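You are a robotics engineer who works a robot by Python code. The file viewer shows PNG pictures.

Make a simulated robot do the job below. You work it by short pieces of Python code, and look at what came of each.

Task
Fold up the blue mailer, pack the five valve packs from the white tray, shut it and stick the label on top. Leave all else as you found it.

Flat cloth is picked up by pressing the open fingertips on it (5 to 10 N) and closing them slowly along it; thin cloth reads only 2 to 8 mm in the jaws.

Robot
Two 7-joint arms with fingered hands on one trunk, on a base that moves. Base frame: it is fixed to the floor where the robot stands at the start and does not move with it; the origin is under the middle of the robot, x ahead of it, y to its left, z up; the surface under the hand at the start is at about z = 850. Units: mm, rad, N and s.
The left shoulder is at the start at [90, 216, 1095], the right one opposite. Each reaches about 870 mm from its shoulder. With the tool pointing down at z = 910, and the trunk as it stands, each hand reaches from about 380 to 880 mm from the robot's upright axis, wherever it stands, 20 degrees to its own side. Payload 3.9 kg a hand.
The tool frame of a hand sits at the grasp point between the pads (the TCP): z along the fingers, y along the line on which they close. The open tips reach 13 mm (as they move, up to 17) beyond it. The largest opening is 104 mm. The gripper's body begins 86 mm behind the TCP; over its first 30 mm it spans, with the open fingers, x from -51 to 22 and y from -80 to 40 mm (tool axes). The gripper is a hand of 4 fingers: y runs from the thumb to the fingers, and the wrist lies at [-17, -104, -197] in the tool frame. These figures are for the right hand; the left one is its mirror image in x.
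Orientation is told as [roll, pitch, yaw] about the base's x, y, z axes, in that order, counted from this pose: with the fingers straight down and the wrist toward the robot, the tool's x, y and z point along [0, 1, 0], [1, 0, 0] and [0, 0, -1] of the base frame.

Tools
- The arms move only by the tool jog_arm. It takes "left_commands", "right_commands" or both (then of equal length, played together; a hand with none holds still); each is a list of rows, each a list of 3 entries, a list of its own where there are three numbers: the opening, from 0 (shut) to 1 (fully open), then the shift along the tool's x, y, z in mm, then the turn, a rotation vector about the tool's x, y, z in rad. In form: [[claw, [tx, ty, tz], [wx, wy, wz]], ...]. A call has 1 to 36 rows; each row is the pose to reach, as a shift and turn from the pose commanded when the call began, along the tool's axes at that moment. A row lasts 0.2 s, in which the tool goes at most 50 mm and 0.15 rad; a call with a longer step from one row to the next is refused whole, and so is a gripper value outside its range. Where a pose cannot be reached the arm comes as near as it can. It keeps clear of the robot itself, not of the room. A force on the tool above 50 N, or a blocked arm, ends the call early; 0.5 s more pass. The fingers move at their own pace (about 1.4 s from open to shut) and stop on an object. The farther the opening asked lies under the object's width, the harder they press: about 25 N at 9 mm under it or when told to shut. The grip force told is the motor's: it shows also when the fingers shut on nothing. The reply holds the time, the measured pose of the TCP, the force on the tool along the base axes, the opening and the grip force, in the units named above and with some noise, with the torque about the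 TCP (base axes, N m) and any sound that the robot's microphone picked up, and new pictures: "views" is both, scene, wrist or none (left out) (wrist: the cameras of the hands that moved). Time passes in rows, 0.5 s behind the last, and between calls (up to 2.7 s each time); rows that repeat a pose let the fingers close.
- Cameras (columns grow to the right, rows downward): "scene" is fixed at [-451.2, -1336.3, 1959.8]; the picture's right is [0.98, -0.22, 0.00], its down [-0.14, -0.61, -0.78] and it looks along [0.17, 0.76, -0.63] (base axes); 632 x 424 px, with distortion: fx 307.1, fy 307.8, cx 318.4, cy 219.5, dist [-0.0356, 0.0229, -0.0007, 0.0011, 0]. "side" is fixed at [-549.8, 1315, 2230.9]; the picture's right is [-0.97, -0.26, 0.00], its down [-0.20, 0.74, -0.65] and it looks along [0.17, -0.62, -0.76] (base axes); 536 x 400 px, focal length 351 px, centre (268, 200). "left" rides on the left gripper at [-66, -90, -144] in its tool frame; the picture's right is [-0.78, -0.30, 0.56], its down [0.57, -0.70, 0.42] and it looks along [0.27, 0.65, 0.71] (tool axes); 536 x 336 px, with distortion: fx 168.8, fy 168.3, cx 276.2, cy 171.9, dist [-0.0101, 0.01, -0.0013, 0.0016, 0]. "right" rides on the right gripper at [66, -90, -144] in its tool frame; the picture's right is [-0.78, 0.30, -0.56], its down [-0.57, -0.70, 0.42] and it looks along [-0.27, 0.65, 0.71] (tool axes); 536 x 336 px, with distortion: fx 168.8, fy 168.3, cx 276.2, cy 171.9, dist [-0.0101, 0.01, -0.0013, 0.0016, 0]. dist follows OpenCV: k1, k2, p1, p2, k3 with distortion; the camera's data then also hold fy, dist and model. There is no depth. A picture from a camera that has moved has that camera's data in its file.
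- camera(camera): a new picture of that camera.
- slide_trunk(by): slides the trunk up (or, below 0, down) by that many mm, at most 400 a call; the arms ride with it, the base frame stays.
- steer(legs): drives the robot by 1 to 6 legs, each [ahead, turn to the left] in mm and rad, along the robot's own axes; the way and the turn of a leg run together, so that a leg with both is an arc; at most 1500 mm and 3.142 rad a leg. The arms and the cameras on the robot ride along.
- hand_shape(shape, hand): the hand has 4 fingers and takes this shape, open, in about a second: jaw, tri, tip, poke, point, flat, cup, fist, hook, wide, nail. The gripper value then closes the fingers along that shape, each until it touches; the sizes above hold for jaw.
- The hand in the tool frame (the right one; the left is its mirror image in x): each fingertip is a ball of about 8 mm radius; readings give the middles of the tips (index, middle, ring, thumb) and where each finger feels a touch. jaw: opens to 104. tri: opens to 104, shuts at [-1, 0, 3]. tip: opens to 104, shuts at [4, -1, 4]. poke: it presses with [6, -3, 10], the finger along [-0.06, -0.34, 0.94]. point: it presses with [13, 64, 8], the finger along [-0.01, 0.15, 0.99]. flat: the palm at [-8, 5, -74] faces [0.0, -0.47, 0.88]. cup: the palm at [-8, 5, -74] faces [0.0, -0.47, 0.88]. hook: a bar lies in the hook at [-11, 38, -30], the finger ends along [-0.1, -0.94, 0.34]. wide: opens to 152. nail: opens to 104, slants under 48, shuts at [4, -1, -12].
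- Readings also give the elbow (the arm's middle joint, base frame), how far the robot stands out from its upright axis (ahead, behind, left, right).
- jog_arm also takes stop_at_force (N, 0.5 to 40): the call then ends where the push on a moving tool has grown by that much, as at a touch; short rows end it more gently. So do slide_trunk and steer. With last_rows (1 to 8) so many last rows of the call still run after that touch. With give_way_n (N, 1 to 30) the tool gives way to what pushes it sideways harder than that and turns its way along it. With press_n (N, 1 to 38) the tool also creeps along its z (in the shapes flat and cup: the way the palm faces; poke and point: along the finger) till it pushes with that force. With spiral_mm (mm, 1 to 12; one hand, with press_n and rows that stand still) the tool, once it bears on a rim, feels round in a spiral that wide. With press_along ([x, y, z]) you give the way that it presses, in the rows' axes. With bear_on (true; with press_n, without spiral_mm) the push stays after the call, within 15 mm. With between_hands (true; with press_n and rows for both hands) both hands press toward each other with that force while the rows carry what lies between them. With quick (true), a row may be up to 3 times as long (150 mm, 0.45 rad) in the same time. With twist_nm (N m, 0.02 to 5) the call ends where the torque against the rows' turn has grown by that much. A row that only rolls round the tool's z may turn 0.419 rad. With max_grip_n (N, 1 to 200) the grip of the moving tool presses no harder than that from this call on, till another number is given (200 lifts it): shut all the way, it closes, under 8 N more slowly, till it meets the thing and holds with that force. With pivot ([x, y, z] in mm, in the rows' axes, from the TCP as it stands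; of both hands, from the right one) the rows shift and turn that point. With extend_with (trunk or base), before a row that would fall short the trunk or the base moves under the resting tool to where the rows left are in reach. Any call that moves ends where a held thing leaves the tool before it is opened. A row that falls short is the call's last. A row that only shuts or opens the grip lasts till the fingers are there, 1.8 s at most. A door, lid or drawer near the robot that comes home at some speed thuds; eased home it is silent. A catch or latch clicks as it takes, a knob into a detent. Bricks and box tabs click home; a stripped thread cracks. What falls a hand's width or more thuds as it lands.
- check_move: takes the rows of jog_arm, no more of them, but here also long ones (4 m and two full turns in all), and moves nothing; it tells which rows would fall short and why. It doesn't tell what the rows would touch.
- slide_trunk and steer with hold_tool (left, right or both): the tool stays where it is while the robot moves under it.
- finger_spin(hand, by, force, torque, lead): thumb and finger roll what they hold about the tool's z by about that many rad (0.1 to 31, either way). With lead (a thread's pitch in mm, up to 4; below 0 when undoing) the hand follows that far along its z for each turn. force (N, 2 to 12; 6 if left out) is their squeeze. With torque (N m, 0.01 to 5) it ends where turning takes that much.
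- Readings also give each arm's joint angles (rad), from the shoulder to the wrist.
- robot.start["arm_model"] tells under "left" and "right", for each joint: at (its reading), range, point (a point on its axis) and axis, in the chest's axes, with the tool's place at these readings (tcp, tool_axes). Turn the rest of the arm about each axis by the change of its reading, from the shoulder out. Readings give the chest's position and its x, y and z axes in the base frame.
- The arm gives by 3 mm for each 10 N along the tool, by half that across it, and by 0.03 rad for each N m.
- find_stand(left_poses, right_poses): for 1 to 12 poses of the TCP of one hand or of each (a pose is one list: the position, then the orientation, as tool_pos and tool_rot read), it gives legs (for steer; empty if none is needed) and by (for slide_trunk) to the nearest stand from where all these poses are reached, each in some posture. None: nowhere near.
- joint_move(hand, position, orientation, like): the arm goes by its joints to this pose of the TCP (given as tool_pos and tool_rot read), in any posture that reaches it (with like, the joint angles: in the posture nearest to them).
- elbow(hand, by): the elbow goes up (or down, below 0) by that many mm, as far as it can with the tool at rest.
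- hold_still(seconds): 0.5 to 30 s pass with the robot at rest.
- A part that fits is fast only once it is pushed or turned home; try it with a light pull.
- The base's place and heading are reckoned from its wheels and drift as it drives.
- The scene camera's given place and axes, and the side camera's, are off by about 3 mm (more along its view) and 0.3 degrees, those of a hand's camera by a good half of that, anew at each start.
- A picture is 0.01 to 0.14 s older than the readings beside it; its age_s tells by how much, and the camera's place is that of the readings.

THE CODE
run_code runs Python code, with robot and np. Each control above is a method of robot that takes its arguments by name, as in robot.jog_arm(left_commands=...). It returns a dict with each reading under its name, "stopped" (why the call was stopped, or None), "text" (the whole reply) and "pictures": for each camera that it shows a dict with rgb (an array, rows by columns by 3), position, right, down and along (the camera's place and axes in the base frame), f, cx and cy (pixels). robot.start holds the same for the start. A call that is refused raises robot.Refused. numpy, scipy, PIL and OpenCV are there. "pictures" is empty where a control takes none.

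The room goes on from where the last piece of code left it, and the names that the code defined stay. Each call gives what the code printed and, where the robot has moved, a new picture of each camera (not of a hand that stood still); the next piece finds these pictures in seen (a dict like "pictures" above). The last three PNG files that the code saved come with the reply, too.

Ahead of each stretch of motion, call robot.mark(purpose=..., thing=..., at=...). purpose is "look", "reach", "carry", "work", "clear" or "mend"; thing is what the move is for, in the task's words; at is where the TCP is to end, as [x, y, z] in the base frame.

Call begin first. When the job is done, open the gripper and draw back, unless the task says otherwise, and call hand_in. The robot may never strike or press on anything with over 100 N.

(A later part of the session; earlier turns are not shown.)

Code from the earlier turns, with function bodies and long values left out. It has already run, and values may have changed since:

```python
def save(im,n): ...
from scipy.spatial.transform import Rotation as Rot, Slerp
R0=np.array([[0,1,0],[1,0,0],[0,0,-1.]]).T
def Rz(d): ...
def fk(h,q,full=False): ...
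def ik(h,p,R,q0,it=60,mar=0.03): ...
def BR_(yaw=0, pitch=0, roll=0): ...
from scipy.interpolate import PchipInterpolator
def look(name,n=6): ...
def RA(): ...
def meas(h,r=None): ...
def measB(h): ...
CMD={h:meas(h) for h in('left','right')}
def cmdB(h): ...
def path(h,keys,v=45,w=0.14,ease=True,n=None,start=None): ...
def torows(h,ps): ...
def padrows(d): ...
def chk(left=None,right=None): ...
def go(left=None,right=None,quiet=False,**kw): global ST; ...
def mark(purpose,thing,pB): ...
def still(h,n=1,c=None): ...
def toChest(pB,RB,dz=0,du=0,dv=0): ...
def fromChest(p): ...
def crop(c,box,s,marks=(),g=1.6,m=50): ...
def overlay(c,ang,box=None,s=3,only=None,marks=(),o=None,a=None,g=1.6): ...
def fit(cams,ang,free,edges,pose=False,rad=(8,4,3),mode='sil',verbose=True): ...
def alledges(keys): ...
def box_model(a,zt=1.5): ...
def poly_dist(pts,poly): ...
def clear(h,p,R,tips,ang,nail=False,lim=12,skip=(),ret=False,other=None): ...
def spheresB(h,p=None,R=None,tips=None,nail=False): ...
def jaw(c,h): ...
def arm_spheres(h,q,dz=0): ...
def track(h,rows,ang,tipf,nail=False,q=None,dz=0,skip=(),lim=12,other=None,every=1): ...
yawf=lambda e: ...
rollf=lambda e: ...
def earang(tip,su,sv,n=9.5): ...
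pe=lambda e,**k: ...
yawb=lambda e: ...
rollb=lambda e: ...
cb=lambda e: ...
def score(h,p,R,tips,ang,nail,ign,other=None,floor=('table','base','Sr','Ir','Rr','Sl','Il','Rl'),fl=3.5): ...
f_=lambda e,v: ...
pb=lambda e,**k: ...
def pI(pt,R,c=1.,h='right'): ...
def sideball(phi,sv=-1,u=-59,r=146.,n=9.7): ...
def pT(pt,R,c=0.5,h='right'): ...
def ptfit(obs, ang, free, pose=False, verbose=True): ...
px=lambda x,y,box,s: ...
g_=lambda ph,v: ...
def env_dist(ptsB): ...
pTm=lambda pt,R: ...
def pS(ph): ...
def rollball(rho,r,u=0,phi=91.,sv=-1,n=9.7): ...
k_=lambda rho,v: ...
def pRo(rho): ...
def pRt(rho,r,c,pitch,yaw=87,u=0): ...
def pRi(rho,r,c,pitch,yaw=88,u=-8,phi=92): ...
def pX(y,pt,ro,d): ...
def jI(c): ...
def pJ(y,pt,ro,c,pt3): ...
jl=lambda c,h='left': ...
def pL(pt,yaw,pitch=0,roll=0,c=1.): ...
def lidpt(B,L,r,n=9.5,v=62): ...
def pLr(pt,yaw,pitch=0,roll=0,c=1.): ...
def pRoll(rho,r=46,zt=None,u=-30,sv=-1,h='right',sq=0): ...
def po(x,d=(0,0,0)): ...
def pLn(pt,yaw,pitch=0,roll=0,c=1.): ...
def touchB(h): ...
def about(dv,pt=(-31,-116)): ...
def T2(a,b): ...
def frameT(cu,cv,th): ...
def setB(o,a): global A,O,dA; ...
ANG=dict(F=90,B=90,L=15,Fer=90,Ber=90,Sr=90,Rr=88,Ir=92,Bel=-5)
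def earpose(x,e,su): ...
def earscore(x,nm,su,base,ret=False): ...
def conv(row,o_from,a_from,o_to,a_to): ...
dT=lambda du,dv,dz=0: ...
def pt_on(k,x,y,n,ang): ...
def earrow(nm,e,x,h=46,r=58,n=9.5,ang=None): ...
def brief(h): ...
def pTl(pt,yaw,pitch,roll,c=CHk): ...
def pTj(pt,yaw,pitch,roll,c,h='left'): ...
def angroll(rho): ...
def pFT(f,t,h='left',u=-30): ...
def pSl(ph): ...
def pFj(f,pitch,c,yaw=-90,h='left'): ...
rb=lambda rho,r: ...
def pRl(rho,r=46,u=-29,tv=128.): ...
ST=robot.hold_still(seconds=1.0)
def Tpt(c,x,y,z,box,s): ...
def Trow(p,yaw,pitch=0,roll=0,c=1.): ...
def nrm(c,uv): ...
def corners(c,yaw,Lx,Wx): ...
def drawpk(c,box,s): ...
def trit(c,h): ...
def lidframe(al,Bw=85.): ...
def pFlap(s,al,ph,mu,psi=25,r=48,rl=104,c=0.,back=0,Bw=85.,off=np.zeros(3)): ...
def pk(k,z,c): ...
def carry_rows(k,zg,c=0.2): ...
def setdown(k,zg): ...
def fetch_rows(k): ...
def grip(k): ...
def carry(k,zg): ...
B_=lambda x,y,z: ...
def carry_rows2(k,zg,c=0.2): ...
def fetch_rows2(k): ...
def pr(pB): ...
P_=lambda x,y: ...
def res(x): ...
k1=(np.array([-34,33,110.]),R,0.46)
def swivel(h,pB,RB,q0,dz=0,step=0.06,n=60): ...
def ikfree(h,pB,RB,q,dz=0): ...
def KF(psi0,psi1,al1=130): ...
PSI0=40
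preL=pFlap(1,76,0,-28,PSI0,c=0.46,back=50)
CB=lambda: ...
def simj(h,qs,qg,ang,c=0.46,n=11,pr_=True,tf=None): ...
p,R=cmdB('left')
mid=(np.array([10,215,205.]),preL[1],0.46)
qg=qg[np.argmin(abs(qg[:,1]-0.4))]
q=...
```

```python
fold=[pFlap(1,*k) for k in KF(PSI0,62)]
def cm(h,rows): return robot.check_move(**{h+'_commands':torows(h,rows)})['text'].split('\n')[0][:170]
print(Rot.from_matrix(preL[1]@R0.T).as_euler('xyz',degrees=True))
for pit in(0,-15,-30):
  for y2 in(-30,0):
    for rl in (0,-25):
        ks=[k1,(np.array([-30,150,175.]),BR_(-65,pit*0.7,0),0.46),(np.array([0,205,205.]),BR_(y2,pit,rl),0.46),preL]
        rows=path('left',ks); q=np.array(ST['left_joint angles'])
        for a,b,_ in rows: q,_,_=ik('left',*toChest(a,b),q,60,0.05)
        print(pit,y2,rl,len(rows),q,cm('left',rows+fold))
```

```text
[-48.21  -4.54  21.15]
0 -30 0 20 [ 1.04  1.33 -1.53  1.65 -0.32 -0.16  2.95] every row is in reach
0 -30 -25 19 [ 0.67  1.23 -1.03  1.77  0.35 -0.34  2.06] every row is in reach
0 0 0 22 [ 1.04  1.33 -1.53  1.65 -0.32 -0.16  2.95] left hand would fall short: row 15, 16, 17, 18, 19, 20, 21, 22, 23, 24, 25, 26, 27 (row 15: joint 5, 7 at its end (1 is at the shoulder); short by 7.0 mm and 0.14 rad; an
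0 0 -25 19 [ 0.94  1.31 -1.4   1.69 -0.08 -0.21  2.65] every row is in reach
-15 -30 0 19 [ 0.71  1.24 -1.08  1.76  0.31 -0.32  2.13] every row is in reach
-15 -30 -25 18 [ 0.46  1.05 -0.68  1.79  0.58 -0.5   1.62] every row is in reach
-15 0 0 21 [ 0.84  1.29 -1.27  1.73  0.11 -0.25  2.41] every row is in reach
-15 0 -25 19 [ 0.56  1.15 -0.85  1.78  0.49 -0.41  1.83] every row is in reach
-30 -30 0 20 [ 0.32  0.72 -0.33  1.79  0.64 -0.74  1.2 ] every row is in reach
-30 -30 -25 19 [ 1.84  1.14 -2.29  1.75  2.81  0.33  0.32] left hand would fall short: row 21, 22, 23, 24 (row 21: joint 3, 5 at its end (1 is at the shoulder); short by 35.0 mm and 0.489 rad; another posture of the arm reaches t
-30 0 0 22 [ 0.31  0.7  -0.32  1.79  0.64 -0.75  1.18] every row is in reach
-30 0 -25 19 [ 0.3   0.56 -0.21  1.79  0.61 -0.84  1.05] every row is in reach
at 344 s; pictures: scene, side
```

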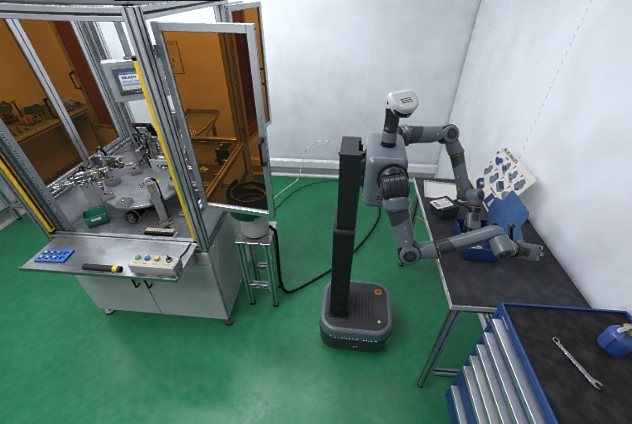

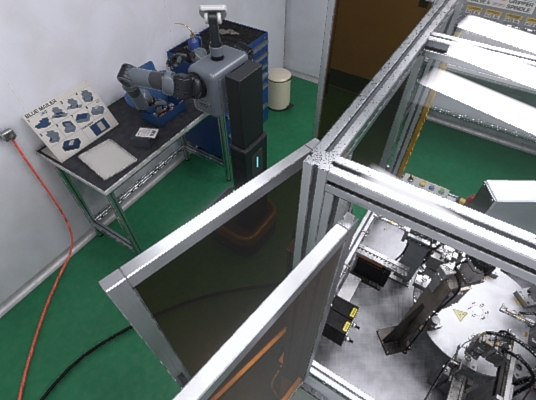

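```python
ks=[k1,(np.array([-30,150,175.]),BR_(-65,-10.5,0),0.46),(np.array([5,205,205.]),BR_(-30,-15,-25),0.46),preL]
rowsL=path('left',ks)
q=track('left',rowsL,ANG,trit,every=3)
CMD['right']=meas('right')
preR=pFlap(-1,76,0,-28,PSI0,c=0.46,back=50)
rR=path('right',[preR],n=5); rowsR=still('right',len(rowsL)-5)+rR
mark('reach','side flaps of the lid',preL[0])
go(rowsL,rowsR)
```

```text
0 [-38.  33.  42.] q [ 1.6  0.7 -2.4  1.5  0.4  0.4  1. ]   | 
3 [-32.  72. 145.] q [ 1.8  1.  -2.4  1.8  0.4  0.4  1.1]   | 
6 [-27. 166. 184.] q [ 1.8  1.4 -2.4  1.9  0.5  0.3  1.1]   | 
9 [ -3. 203. 203.] q [ 1.8  1.4 -2.4  1.9  0.7  0.4  1.2]   | 
12 [ 31. 205. 208.] q [ 1.4  1.5 -1.9  2.   1.2  0.1  1. ]   | 
15 [ 84. 202. 211.] q [ 0.5  1.2 -0.8  1.9  0.7 -0.3  1.4]   | 
17 [115. 199. 211.] q [ 0.5  1.1 -0.7  1.8  0.6 -0.5  1.6]   | index/sheet:6 middle/sheet:6 middle_tip/sheet:7 index_tip/sheet:9
left pos [116.46 198.48 211.1 ] rpy [-48.36  -4.76  21.34] cmd [115.1  199.37 211.13] F [ 0.7 -0.5 -0.9] T [0.01, -0.01, -0.04] open 48.0 grip 0.0
   tips [[148.1, 200.4, 218.8], [145.1, 214.6, 203.4], [86.6, 252.0, 223.7], [87.3, 184.1, 206.7]] q [0.496, 1.08, -0.74, 1.78, 0.545, -0.469, 1.691] elbow [-362.57  456.26  338.5 ]
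right pos [ 116.34 -200.14  208.5 ] rpy [ 48.41  -4.7  -20.95] cmd [ 115.1  -199.37  211.13] F [ 0.13 -0.38 -0.3 ] T [0.02, 0.01, 0.02] open 47.3 grip 0.1
   tips [[148.9, -201.7, 215.8], [145.4, -216.1, 200.4], [139.5, -231.8, 186.7], [86.8, -185.9, 204.2]] q [0.318, 0.305, -0.052, 1.749, 0.546, -0.967, 0.824] elbow [-379.19 -304.43  201.5 ]
  > left joints allow a turn about the tool's z of: [2.094, -2.793]
  > right joints allow a turn about the tool's z of: [1.745, -2.094]
at 348 s; pictures: scene, right, left, side
```

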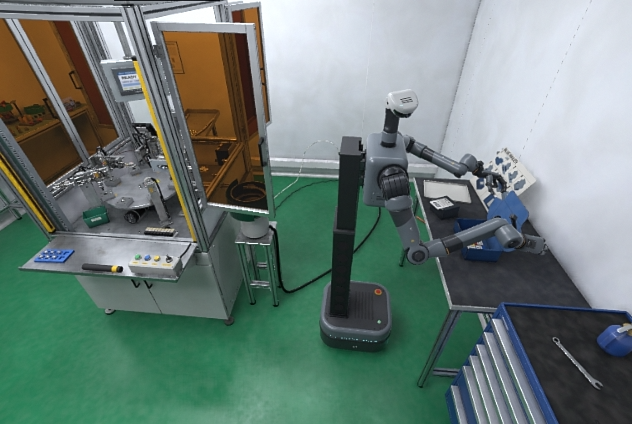

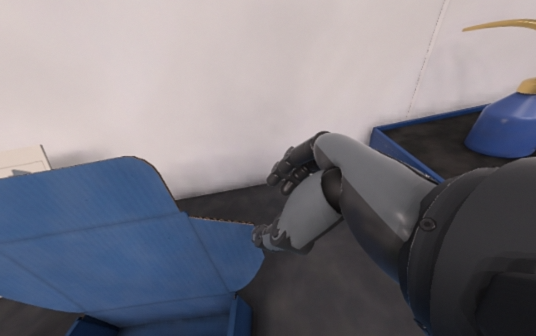

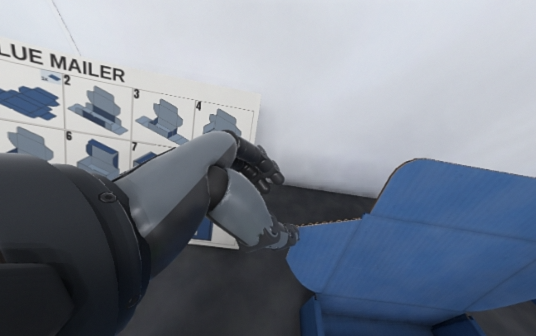

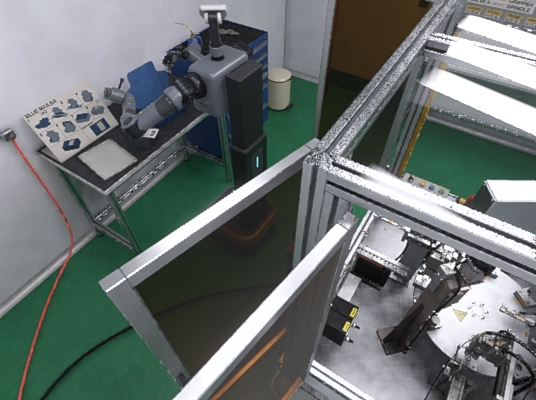

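```python
cl=look('left'); cr=look('right'); cs=look('scene'); cd=look('side')
an,o_,a_=fit([cl,cr],dict(ANG,Dl=0,Dr=0,T=0),['L','Dl','Dr','T'],alledges(['Dl','Dr','T']),pose=False,rad=(5,3,2))
an2,o2,a2=fit([cl,cr],dict(ANG,Dl=0,Dr=0,T=0),['L'],alledges(['Dl','Dr','T','Sl','Sr']),pose=True,rad=(5,3,2))
save(overlay(cl,an2,(250,120,536,336),5,o=o2,a=a2),'l.png'); save(overlay(cr,an2,(0,120,300,336),5,o=o2,a=a2),'r.png')
save(np.hstack([crop(cs,(430,180,550,280),8),crop(cd,(110,50,210,150),8)]),'s.png')
```

```text
{'L': -8.5, 'Dl': 2.9, 'Dr': 1.2, 'T': 8.8} n [13, 16] med 0.15 
{'L': -7.5} n [9, 11] med 0.2 ('pose', array([-1.04,  0.18]), np.float64(0.23))
at 348 s; pictures: l.png, r.png, s.png
```

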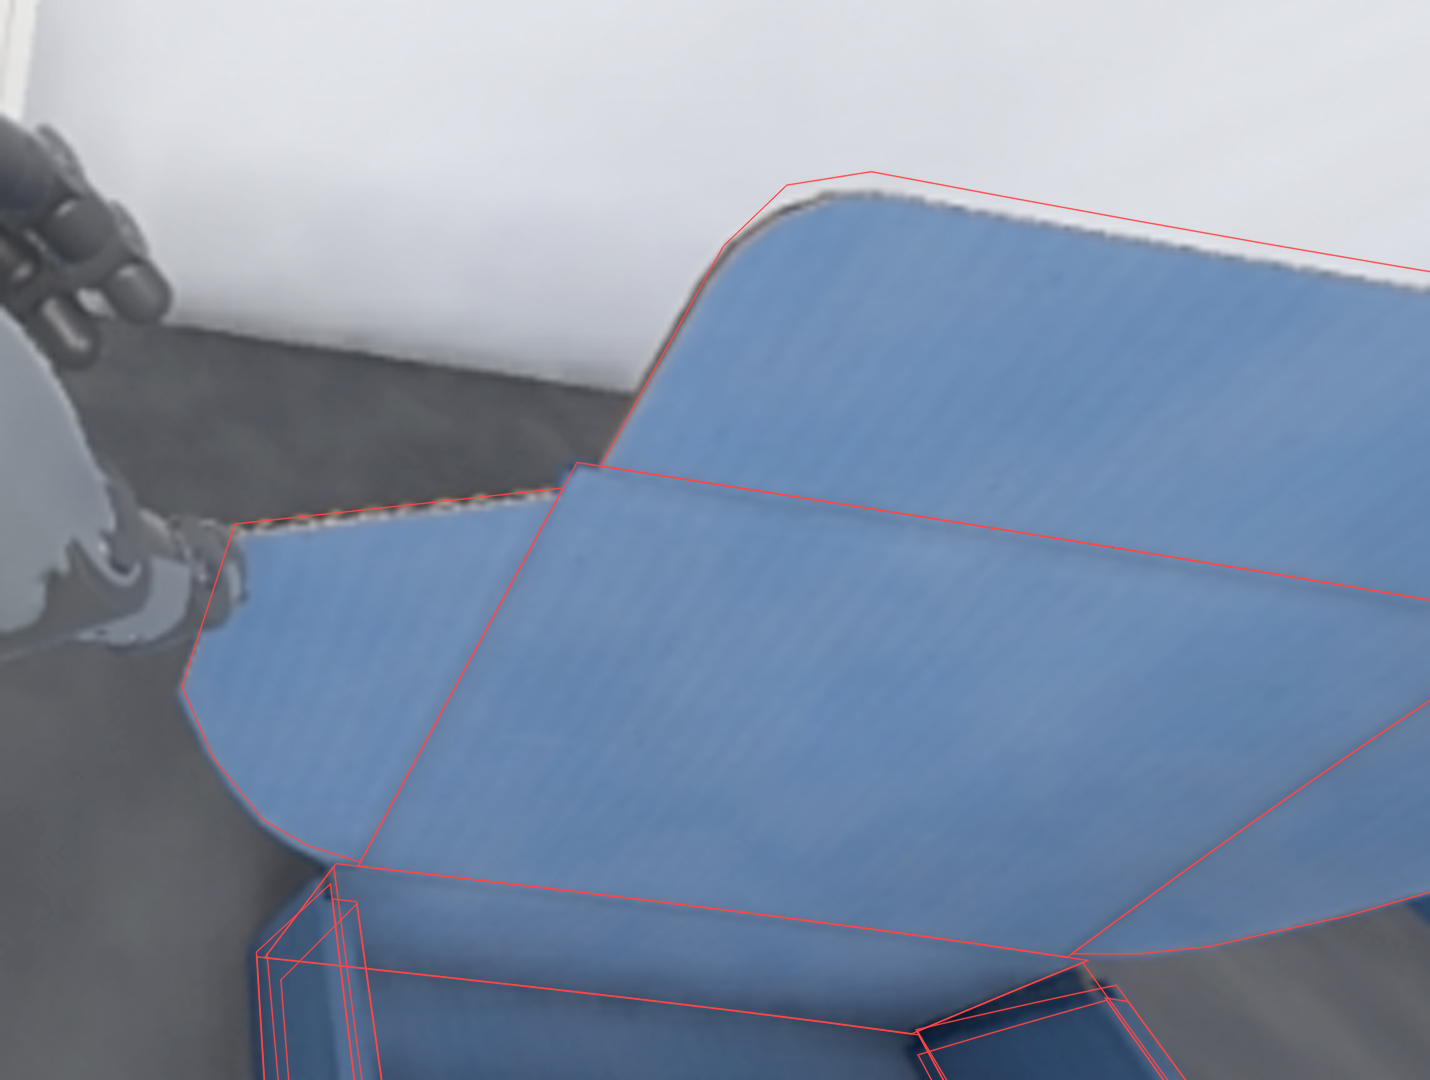

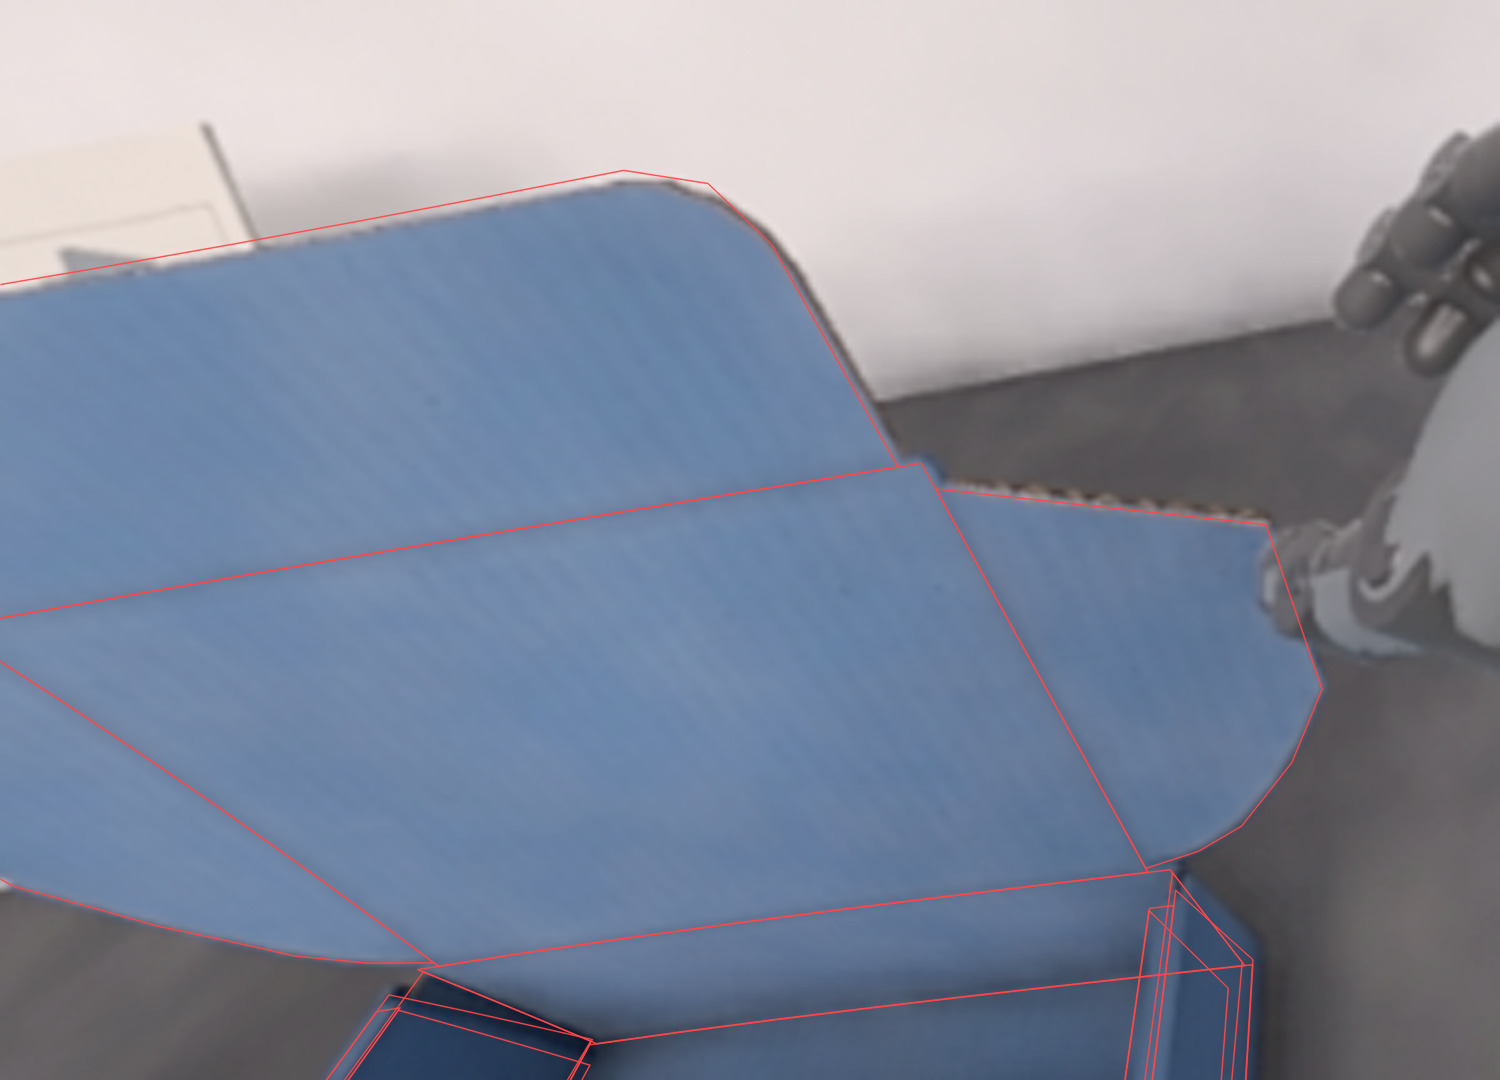

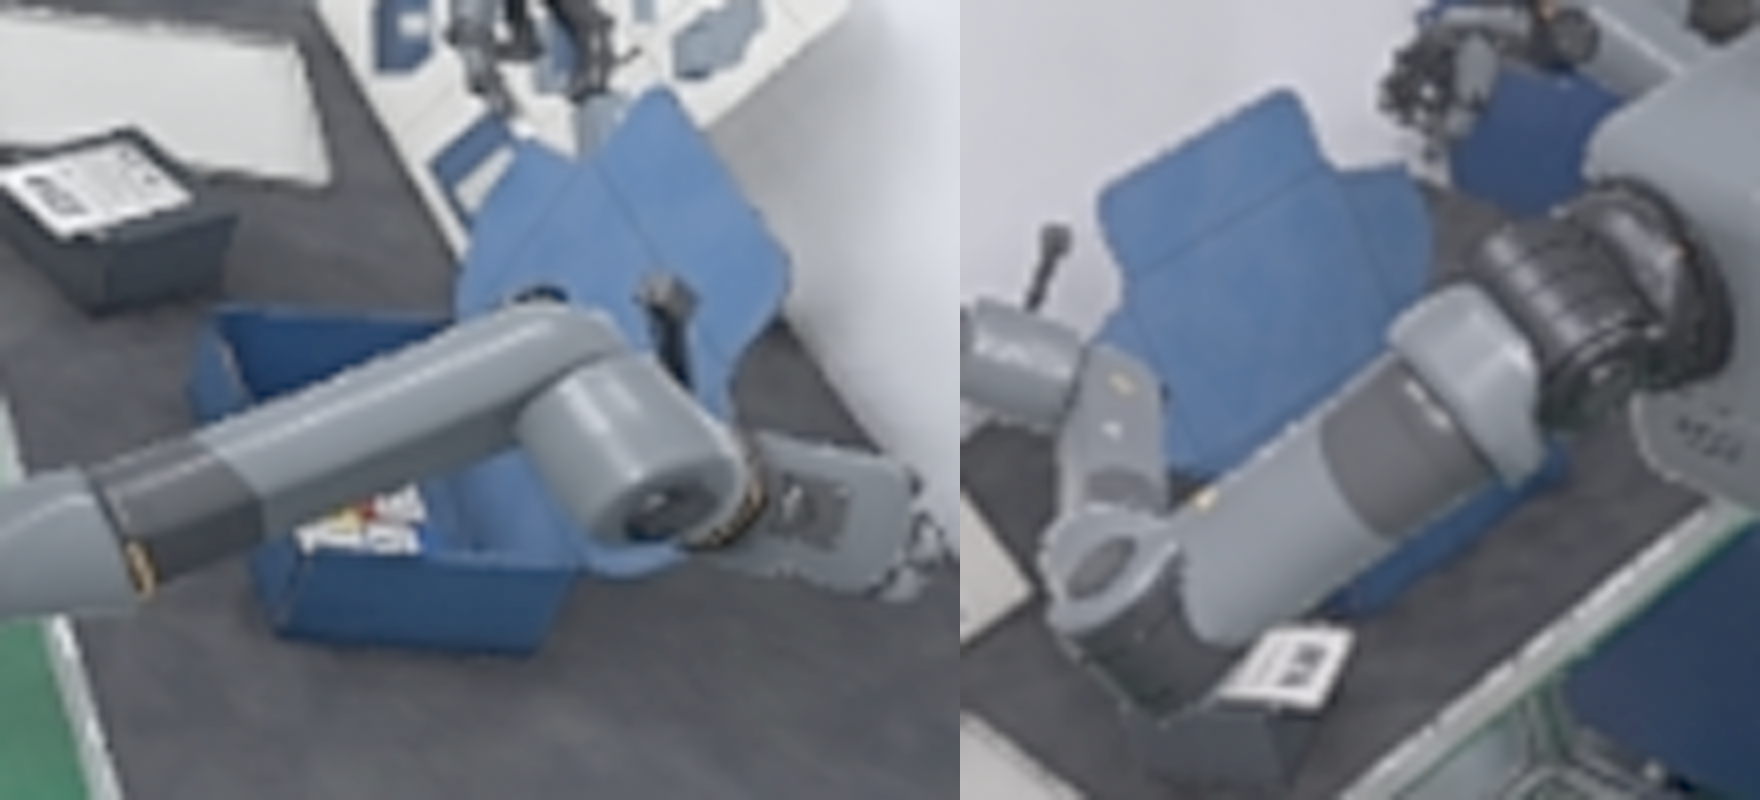

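```python
setB(o2,a2) if False else None
ANG.update(L=-8,Dl=2,Dr=2,T=0)
AL0=77.3
rows={}
for s,h in((1,'left'),(-1,'right')):
    off=np.array([-0.8,0,0]); err=cmdB(h)[0]-measB(h)[0]
    g=pFlap(s,AL0,1.5,-28,PSI0,c=0.4,off=off+0.5*err)
    rows[h]=path(h,[g],n=4)+[(g[0],g[1],0.)]
mark('reach','side flaps of the lid',rows['left'][-1][0])
go(rows['left'],rows['right'],quiet=True,max_grip_n=12)
for h in('left','right'): brief(h); print(measB(h)[0],cmdB(h)[0],ST[h+'_opening'],ST[h+'_finger_force'])
cl=look('left'); cr=look('right')
save(overlay(cl,ANG,(200,60,536,336),4),'l.png'); save(overlay(cr,ANG,(0,60,336,336),4),'r.png')
```

```text
left tip [111.8 155.1 183.5] th [ 93.7 154.6 176.6] touch [[107.8, 166.8, 195.1], [102.5, 167.0, 171.7], None, [100.9, 154.3, 175.8]] F [-0.4 -1.2  0.7] []
[104.4  160.39 180.3 ] [102.21 161.45 180.77] 0.1 11.4
right tip [ 108.6 -155.2  183.7] th [  91.8 -154.2  178. ] touch [[104.0, -166.6, 195.9], [99.1, -166.6, 171.8], [94.4, -175.2, 158.2], [97.7, -154.6, 176.5]] F [-0.7  0.2 -0.2] []
[ 102.75 -160.93  180.5 ] [ 102.27 -160.62  182.07] 1.3 10.1
at 351 s; pictures: scene, right, left, side, l.png, r.png
```

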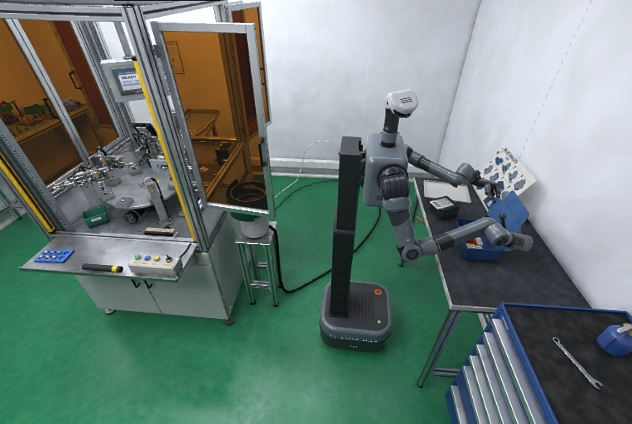

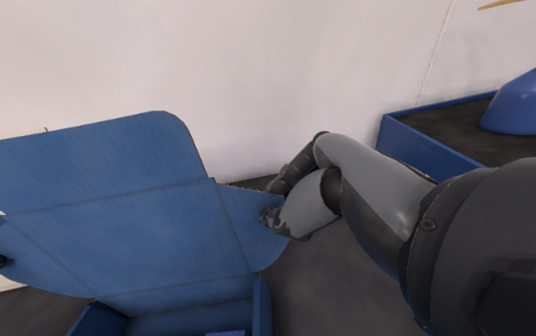

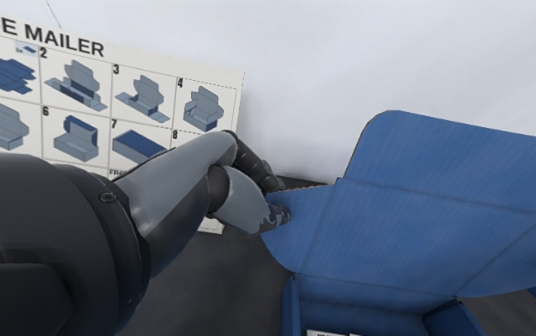

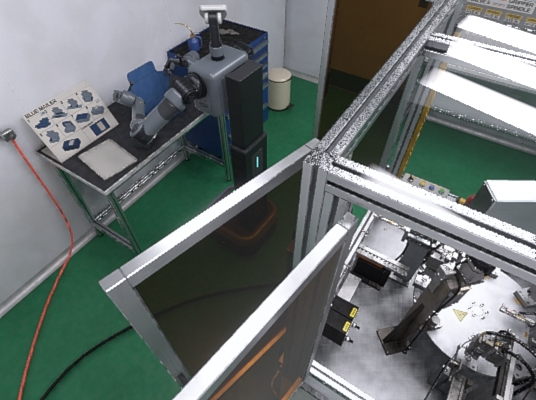

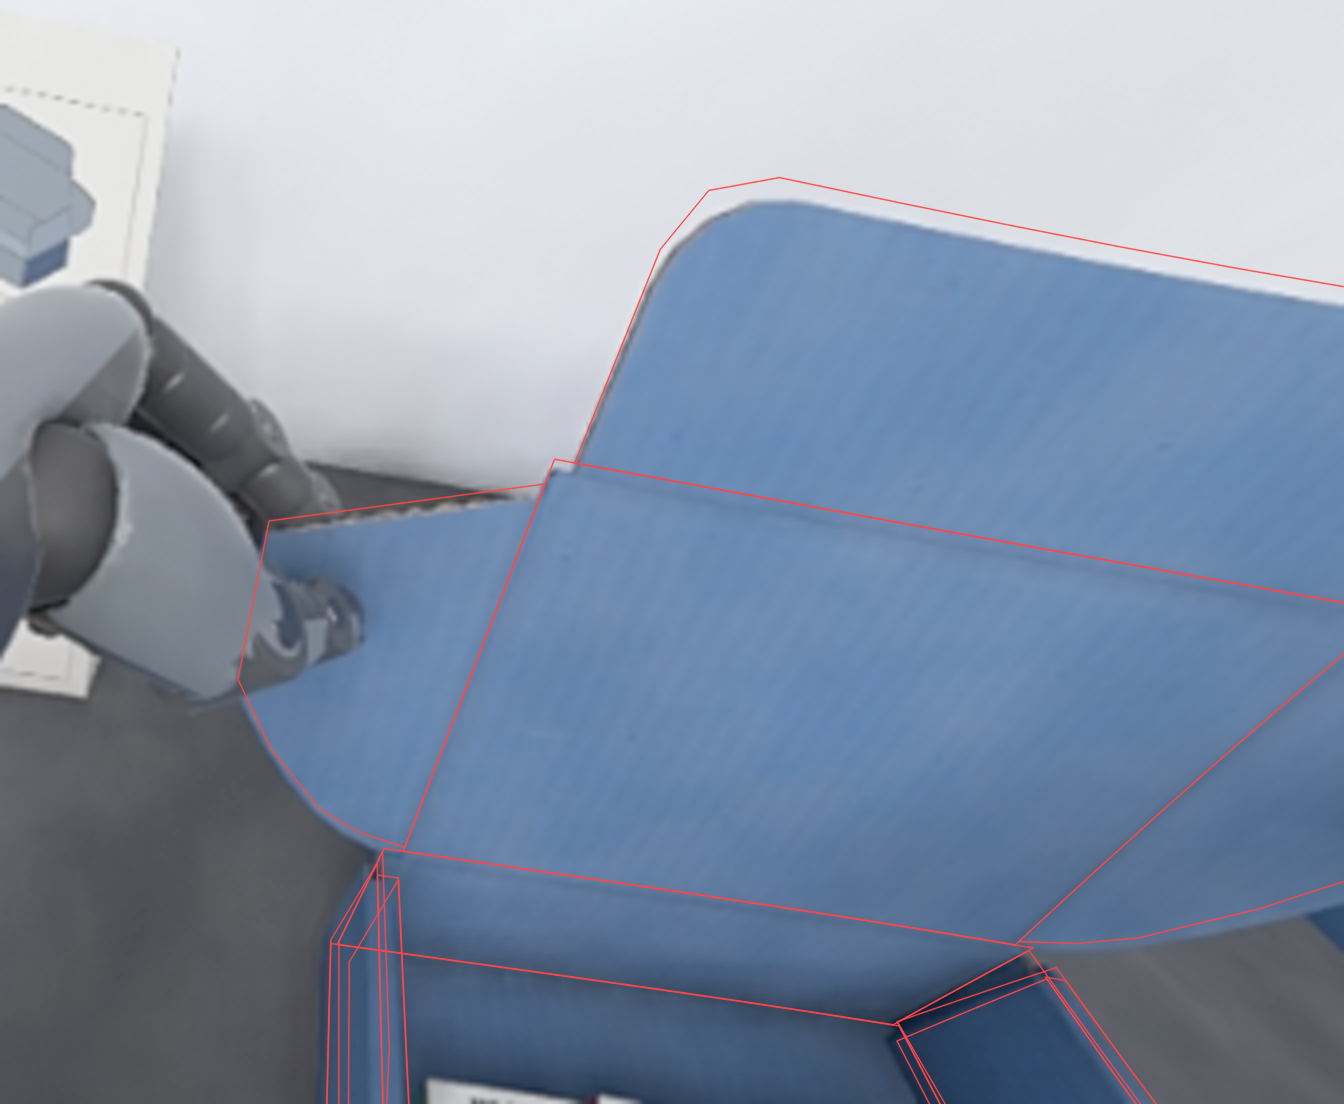

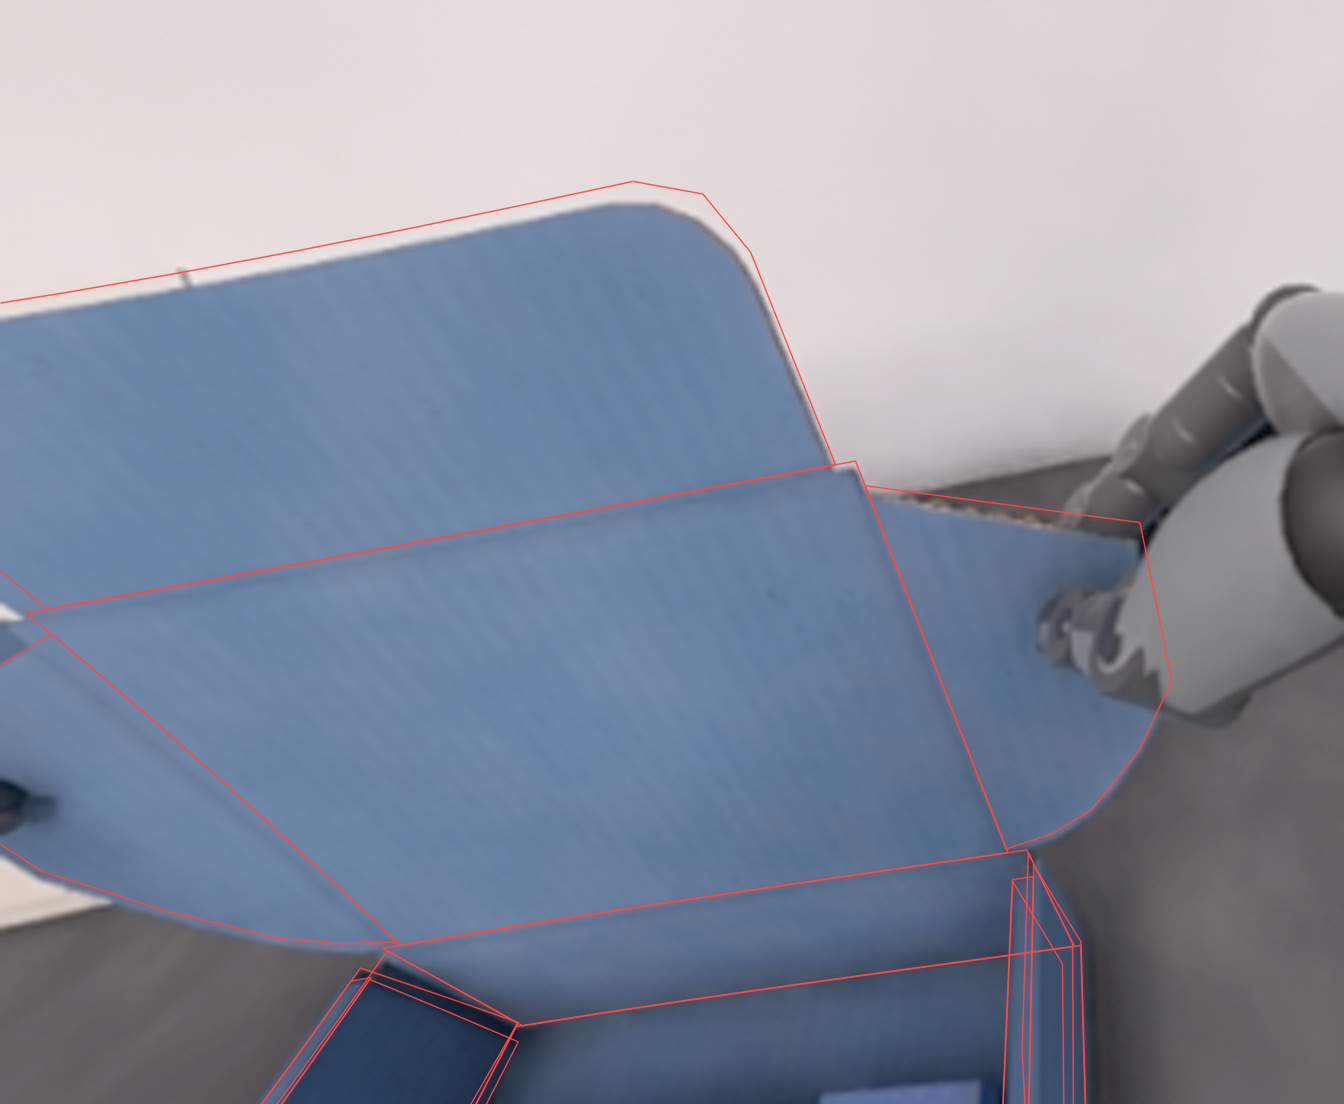

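```python
def flaprows(s,keys,n,off0,off1):
    K=np.array(keys,float); t=np.linspace(0,1,len(K)); f=PchipInterpolator(t,K)
    w=np.ones(n); w[0]=w[-1]=0.55; ts=np.cumsum(w)/w.sum()
    return [pFlap(s,*f(a),off=np.array(off0)*(1-a)+np.array(off1)*a) for a in ts]
keys=[(AL0,1.5,-28,PSI0),(77,50,5,PSI0),(80,98,32,PSI0)]
R_={}
for s,h in((1,'left'),(-1,'right')):
    off0=cmdB(h)[0]-pFlap(s,*keys[0])[0]; print(h,off0)
    R_[h]=flaprows(s,keys,9,off0,[-0.8,0,-1.5])
chk(R_['left'],R_['right'])
mark('work','side flaps of the lid',R_['left'][-1][0])
go(R_['left'],R_['right'],quiet=True,max_grip_n=12)
for h in('left','right'): brief(h); print(measB(h)[0],cmdB(h)[0],ST[h+'_opening'],ST[h+'_finger_force'],ST[h+'_joint angles'])
ANG.update(L=-5,Dl=98,Dr=98)
cl=look('left'); cr=look('right')
save(overlay(cl,ANG,(136,0,536,336),3),'l.png'); save(overlay(cr,ANG,(0,0,400,336),3),'r.png')
```

```text
left [-1.48  0.44  0.02]
right [-1.42  0.39  1.32]
9 rows: every row is in reach
left fingertips at the last pose, as now bent (base frame): [[696.0, -270.0, 1038.0], [682.0, -267.0, 1027.0], [634.0, -232.0, 1062.0], [682.0, -281.0, 1040.0]]
right fingertips at the last pose, as now bent (base frame): [[626.0, -476.0, 1035.0], [611.0, -470.0, 1026.0], [598.0, -462.0, 1017.0], [621.0, -457.0, 1040.0]]
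left tip [ 60.5 115.5 190.1] th [ 51.6  98.8 192.6] touch [[61.2, 109.0, 190.3], [49.3, 110.7, 171.2], None, [38.5, 106.0, 206.0]] F [-3.   7.8  3.1] []
[ 51.91 110.71 190.2 ] [ 51.59 105.54 188.2 ] 0.4 12.0 [0.506, 0.538, -0.757, 1.922, 0.065, -1.641, 2.642]
right tip [  59.9 -114.7  188.6] th [ 50.  -98.1 189.3] touch [[59.8, -109.3, 187.9], [46.3, -108.9, 169.6], [31.2, -107.6, 162.4], [38.5, -105.0, 205.0]] F [-0.3 -9.   1.2] []
[  51.02 -112.32  186.9 ] [  51.59 -105.54  188.2 ] 2.1 11.8 [0.372, 0.236, -0.565, 1.848, -0.192, -1.616, 2.354]
at 354 s; pictures: scene, right, left, side, l.png, r.png
```

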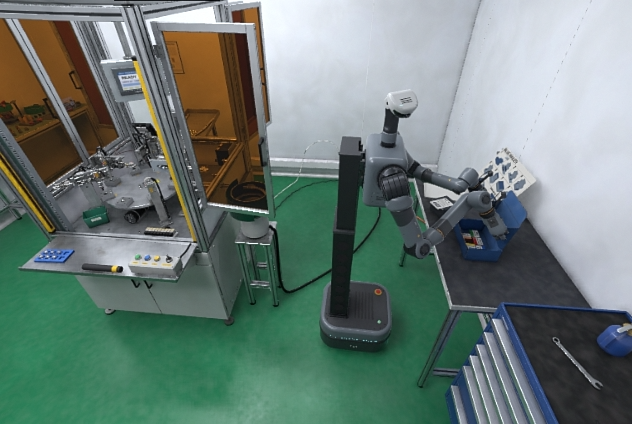

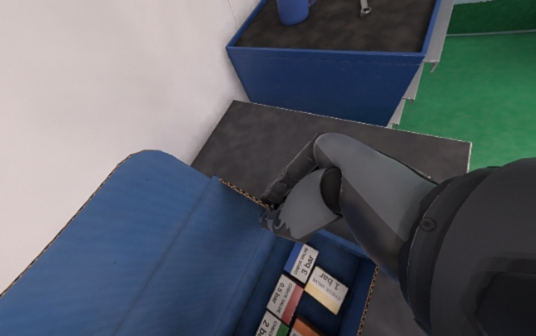

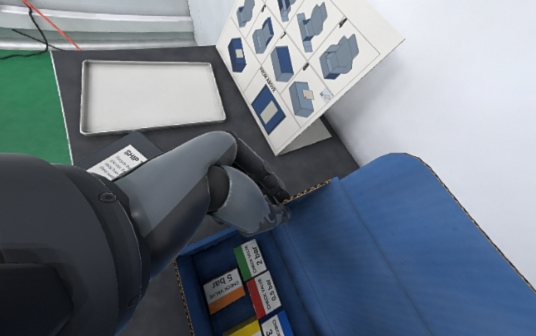

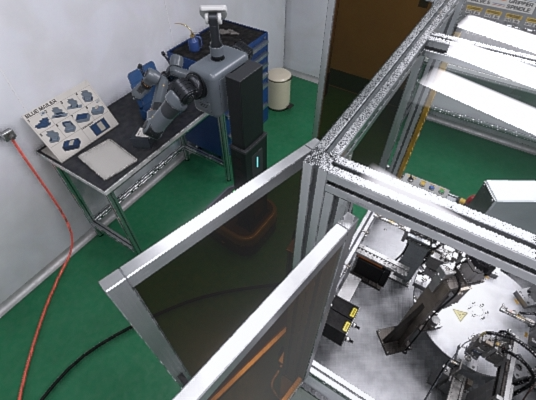

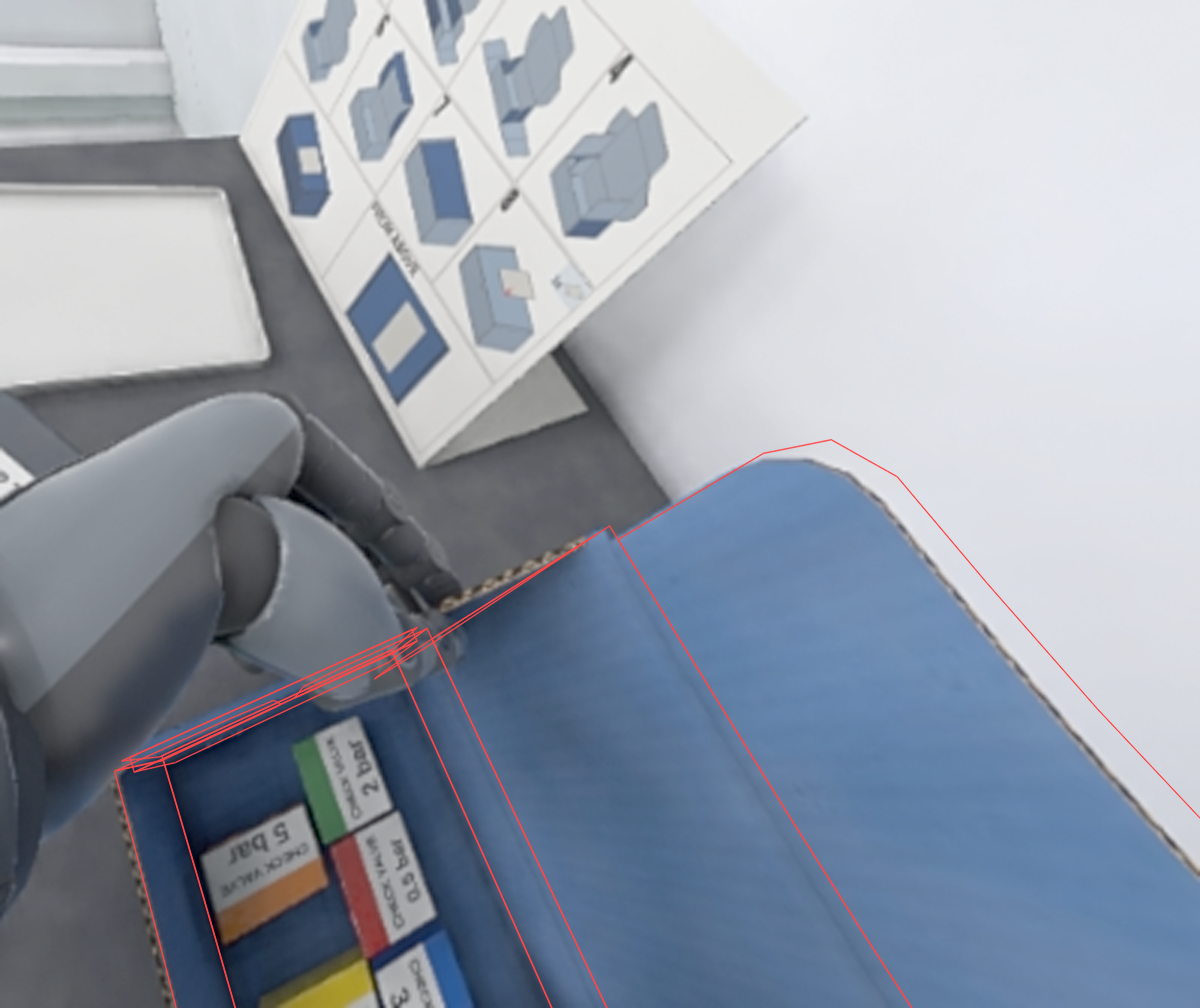

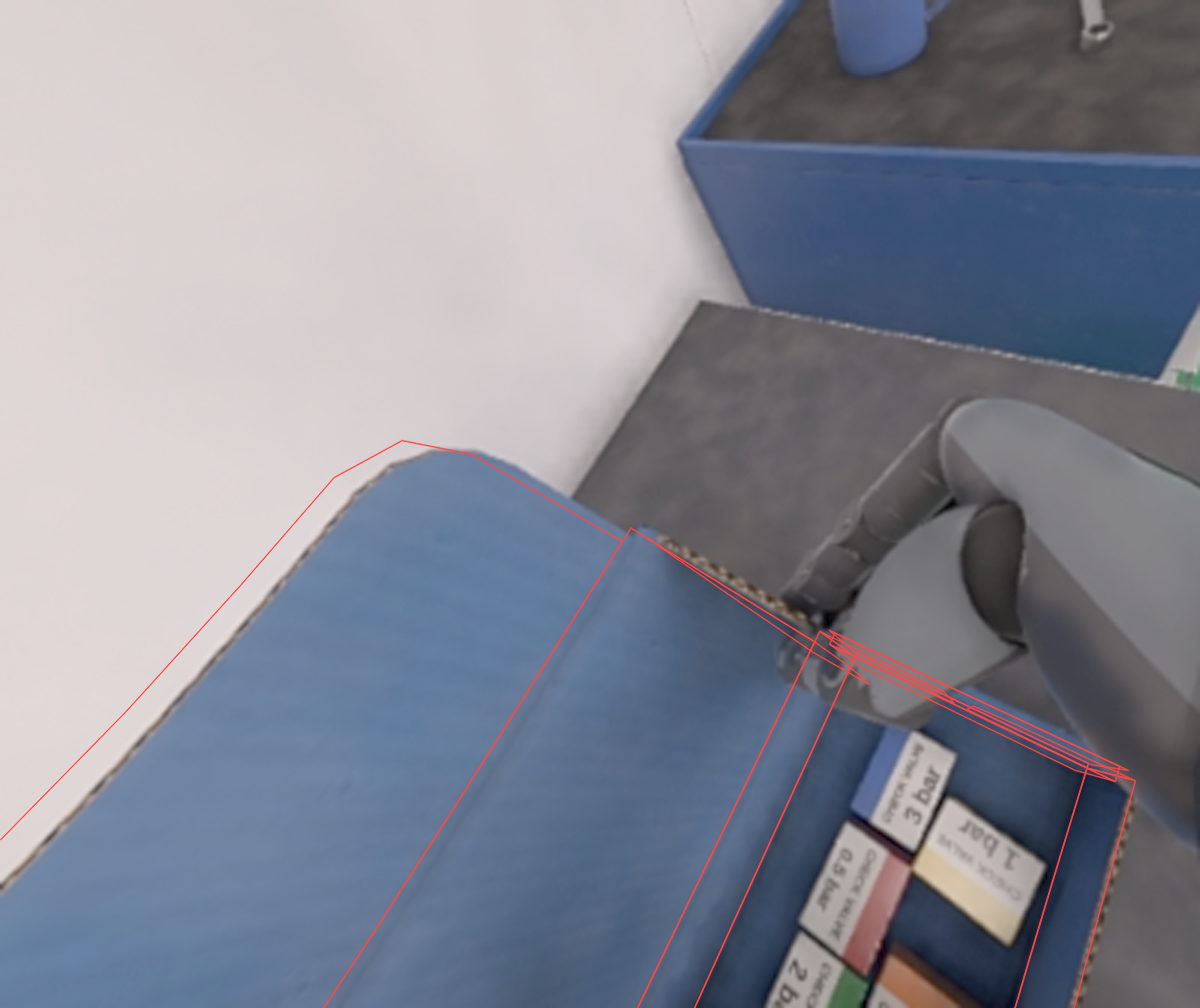

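```python
keys=[(80,98,32,PSI0),(97,100,29,PSI0+7),(113,100,29,PSI0+15),(130,98,29,64)]
R_={}
for s,h in((1,'left'),(-1,'right')):
    R_[h]=flaprows(s,keys,12,[-0.8,0,-1.5],[-0.8,0,-1.5])
chk(R_['left'],R_['right'])
pl,Rl_,_=R_['left'][-1]; pr_,Rr_,_=R_['right'][-1]
an=dict(ANG,L=45,Dl=95,Dr=95)
qL=ikfree('left',pl,Rl_,np.array(ST['left_joint angles'])); SL=np.vstack([spheresB('left',pl,Rl_),arm_spheres('left',qL)])
track('right',R_['right'][-1:],an,jaw,other=SL,lim=25)
print(qL,clear('left',pl,Rl_,ST['left_fingertips'],an,lim=25))
```

```text
12 rows: every row is in reach
left fingertips at the last pose, as now bent (base frame): [[625.0, -245.0, 979.0], [619.0, -243.0, 962.0], [558.0, -205.0, 969.0], [611.0, -256.0, 977.0]]
right fingertips at the last pose, as now bent (base frame): [[553.0, -451.0, 977.0], [546.0, -449.0, 961.0], [537.0, -443.0, 945.0], [549.0, -433.0, 976.0]]
0 [ -24. -106.  125.] q [-0.1  0.4 -0.8  1.9 -0.9 -1.1  2.9]   | middle_tip/Dr:-6 index_tip/Dr:-5 thumb_tip/Dr:0 ring_tip/Dr:2 thumb/Dr:3 ring_tip/Rr:8 ring/Rr:9
[ 0.15  0.64 -0.99  1.91 -0.69 -1.25  3.17] index_tip/Dl:-6 middle_tip/Dl:-5 thumb_tip/Dl:3 thumb/Dl:5 index/Dl:10 middle/Dl:12 ring/Rl:17
at 354 s; pictures: scene, side
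```

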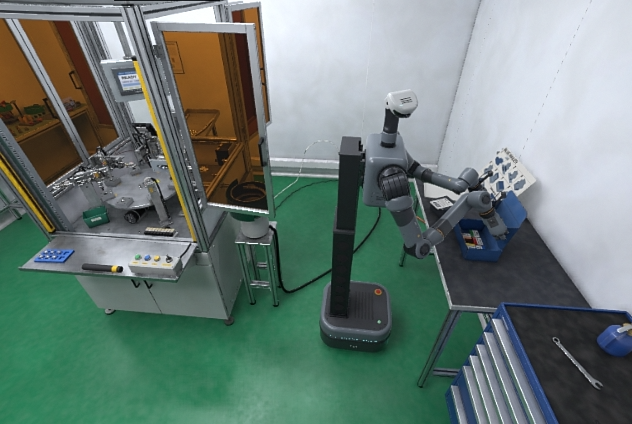

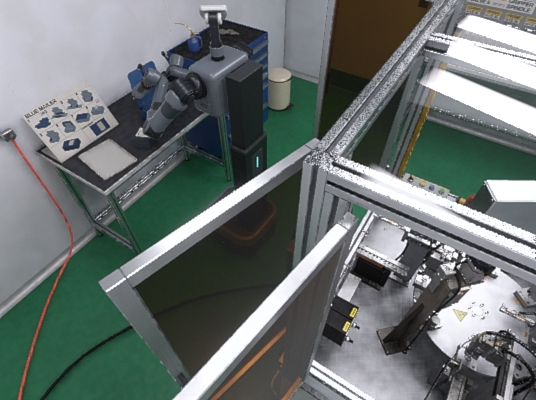

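```python
mark('work','lid of the mailer',R_['left'][-1][0])
go(R_['left'],R_['right'],quiet=True,stop_at_force=11)
for h in('left','right'): brief(h); print(measB(h)[0],cmdB(h)[0],ST[h+'_opening'],ST[h+'_finger_force'],ST[h+'_joint angles'],np.round(RA().T@np.array(ST[h+'_torque']),2))
ANG.update(L=45,Dl=93,Dr=93)
cl=look('left'); cr=look('right'); cs=look('scene')
save(overlay(cl,ANG,(136,0,536,336),3),'l.png'); save(overlay(cr,ANG,(0,0,400,336),3),'r.png'); save(overlay(cs,ANG,(430,180,550,280),8),'s.png')
```

```text
left tip [-16.4 110.1 132.6] th [-25.3  94.  131.5] touch [[-15.3, 105.6, 133.1], [-17.8, 103.6, 111.4], None, [-36.1, 101.8, 135.1]] F [-1.6  3.2  3.3] []
[-24.23 106.4  129.5 ] [-23.75 105.51 125.43] 0.4 12.1 [-0.044, 0.414, -0.784, 1.878, -0.853, -1.101, 2.972] [ 0.25 -0.25  0.36]
right tip [ -14.7 -112.5  130. ] th [-27.1 -98.3 128.5] touch [[-14.7, -108.6, 130.1], [-18.5, -107.1, 108.5], None, [-37.9, -103.0, 132.5]] F [-2.3 -5.   6.1] []
[ -23.22 -110.47  126.2 ] [ -23.75 -105.51  125.43] 1.8 11.8 [-0.117, 0.288, -0.705, 1.852, -0.918, -0.995, 2.873] [-0.21 -0.22 -0.33]
at 359 s; pictures: scene, right, left, side, l.png, r.png, s.png
```

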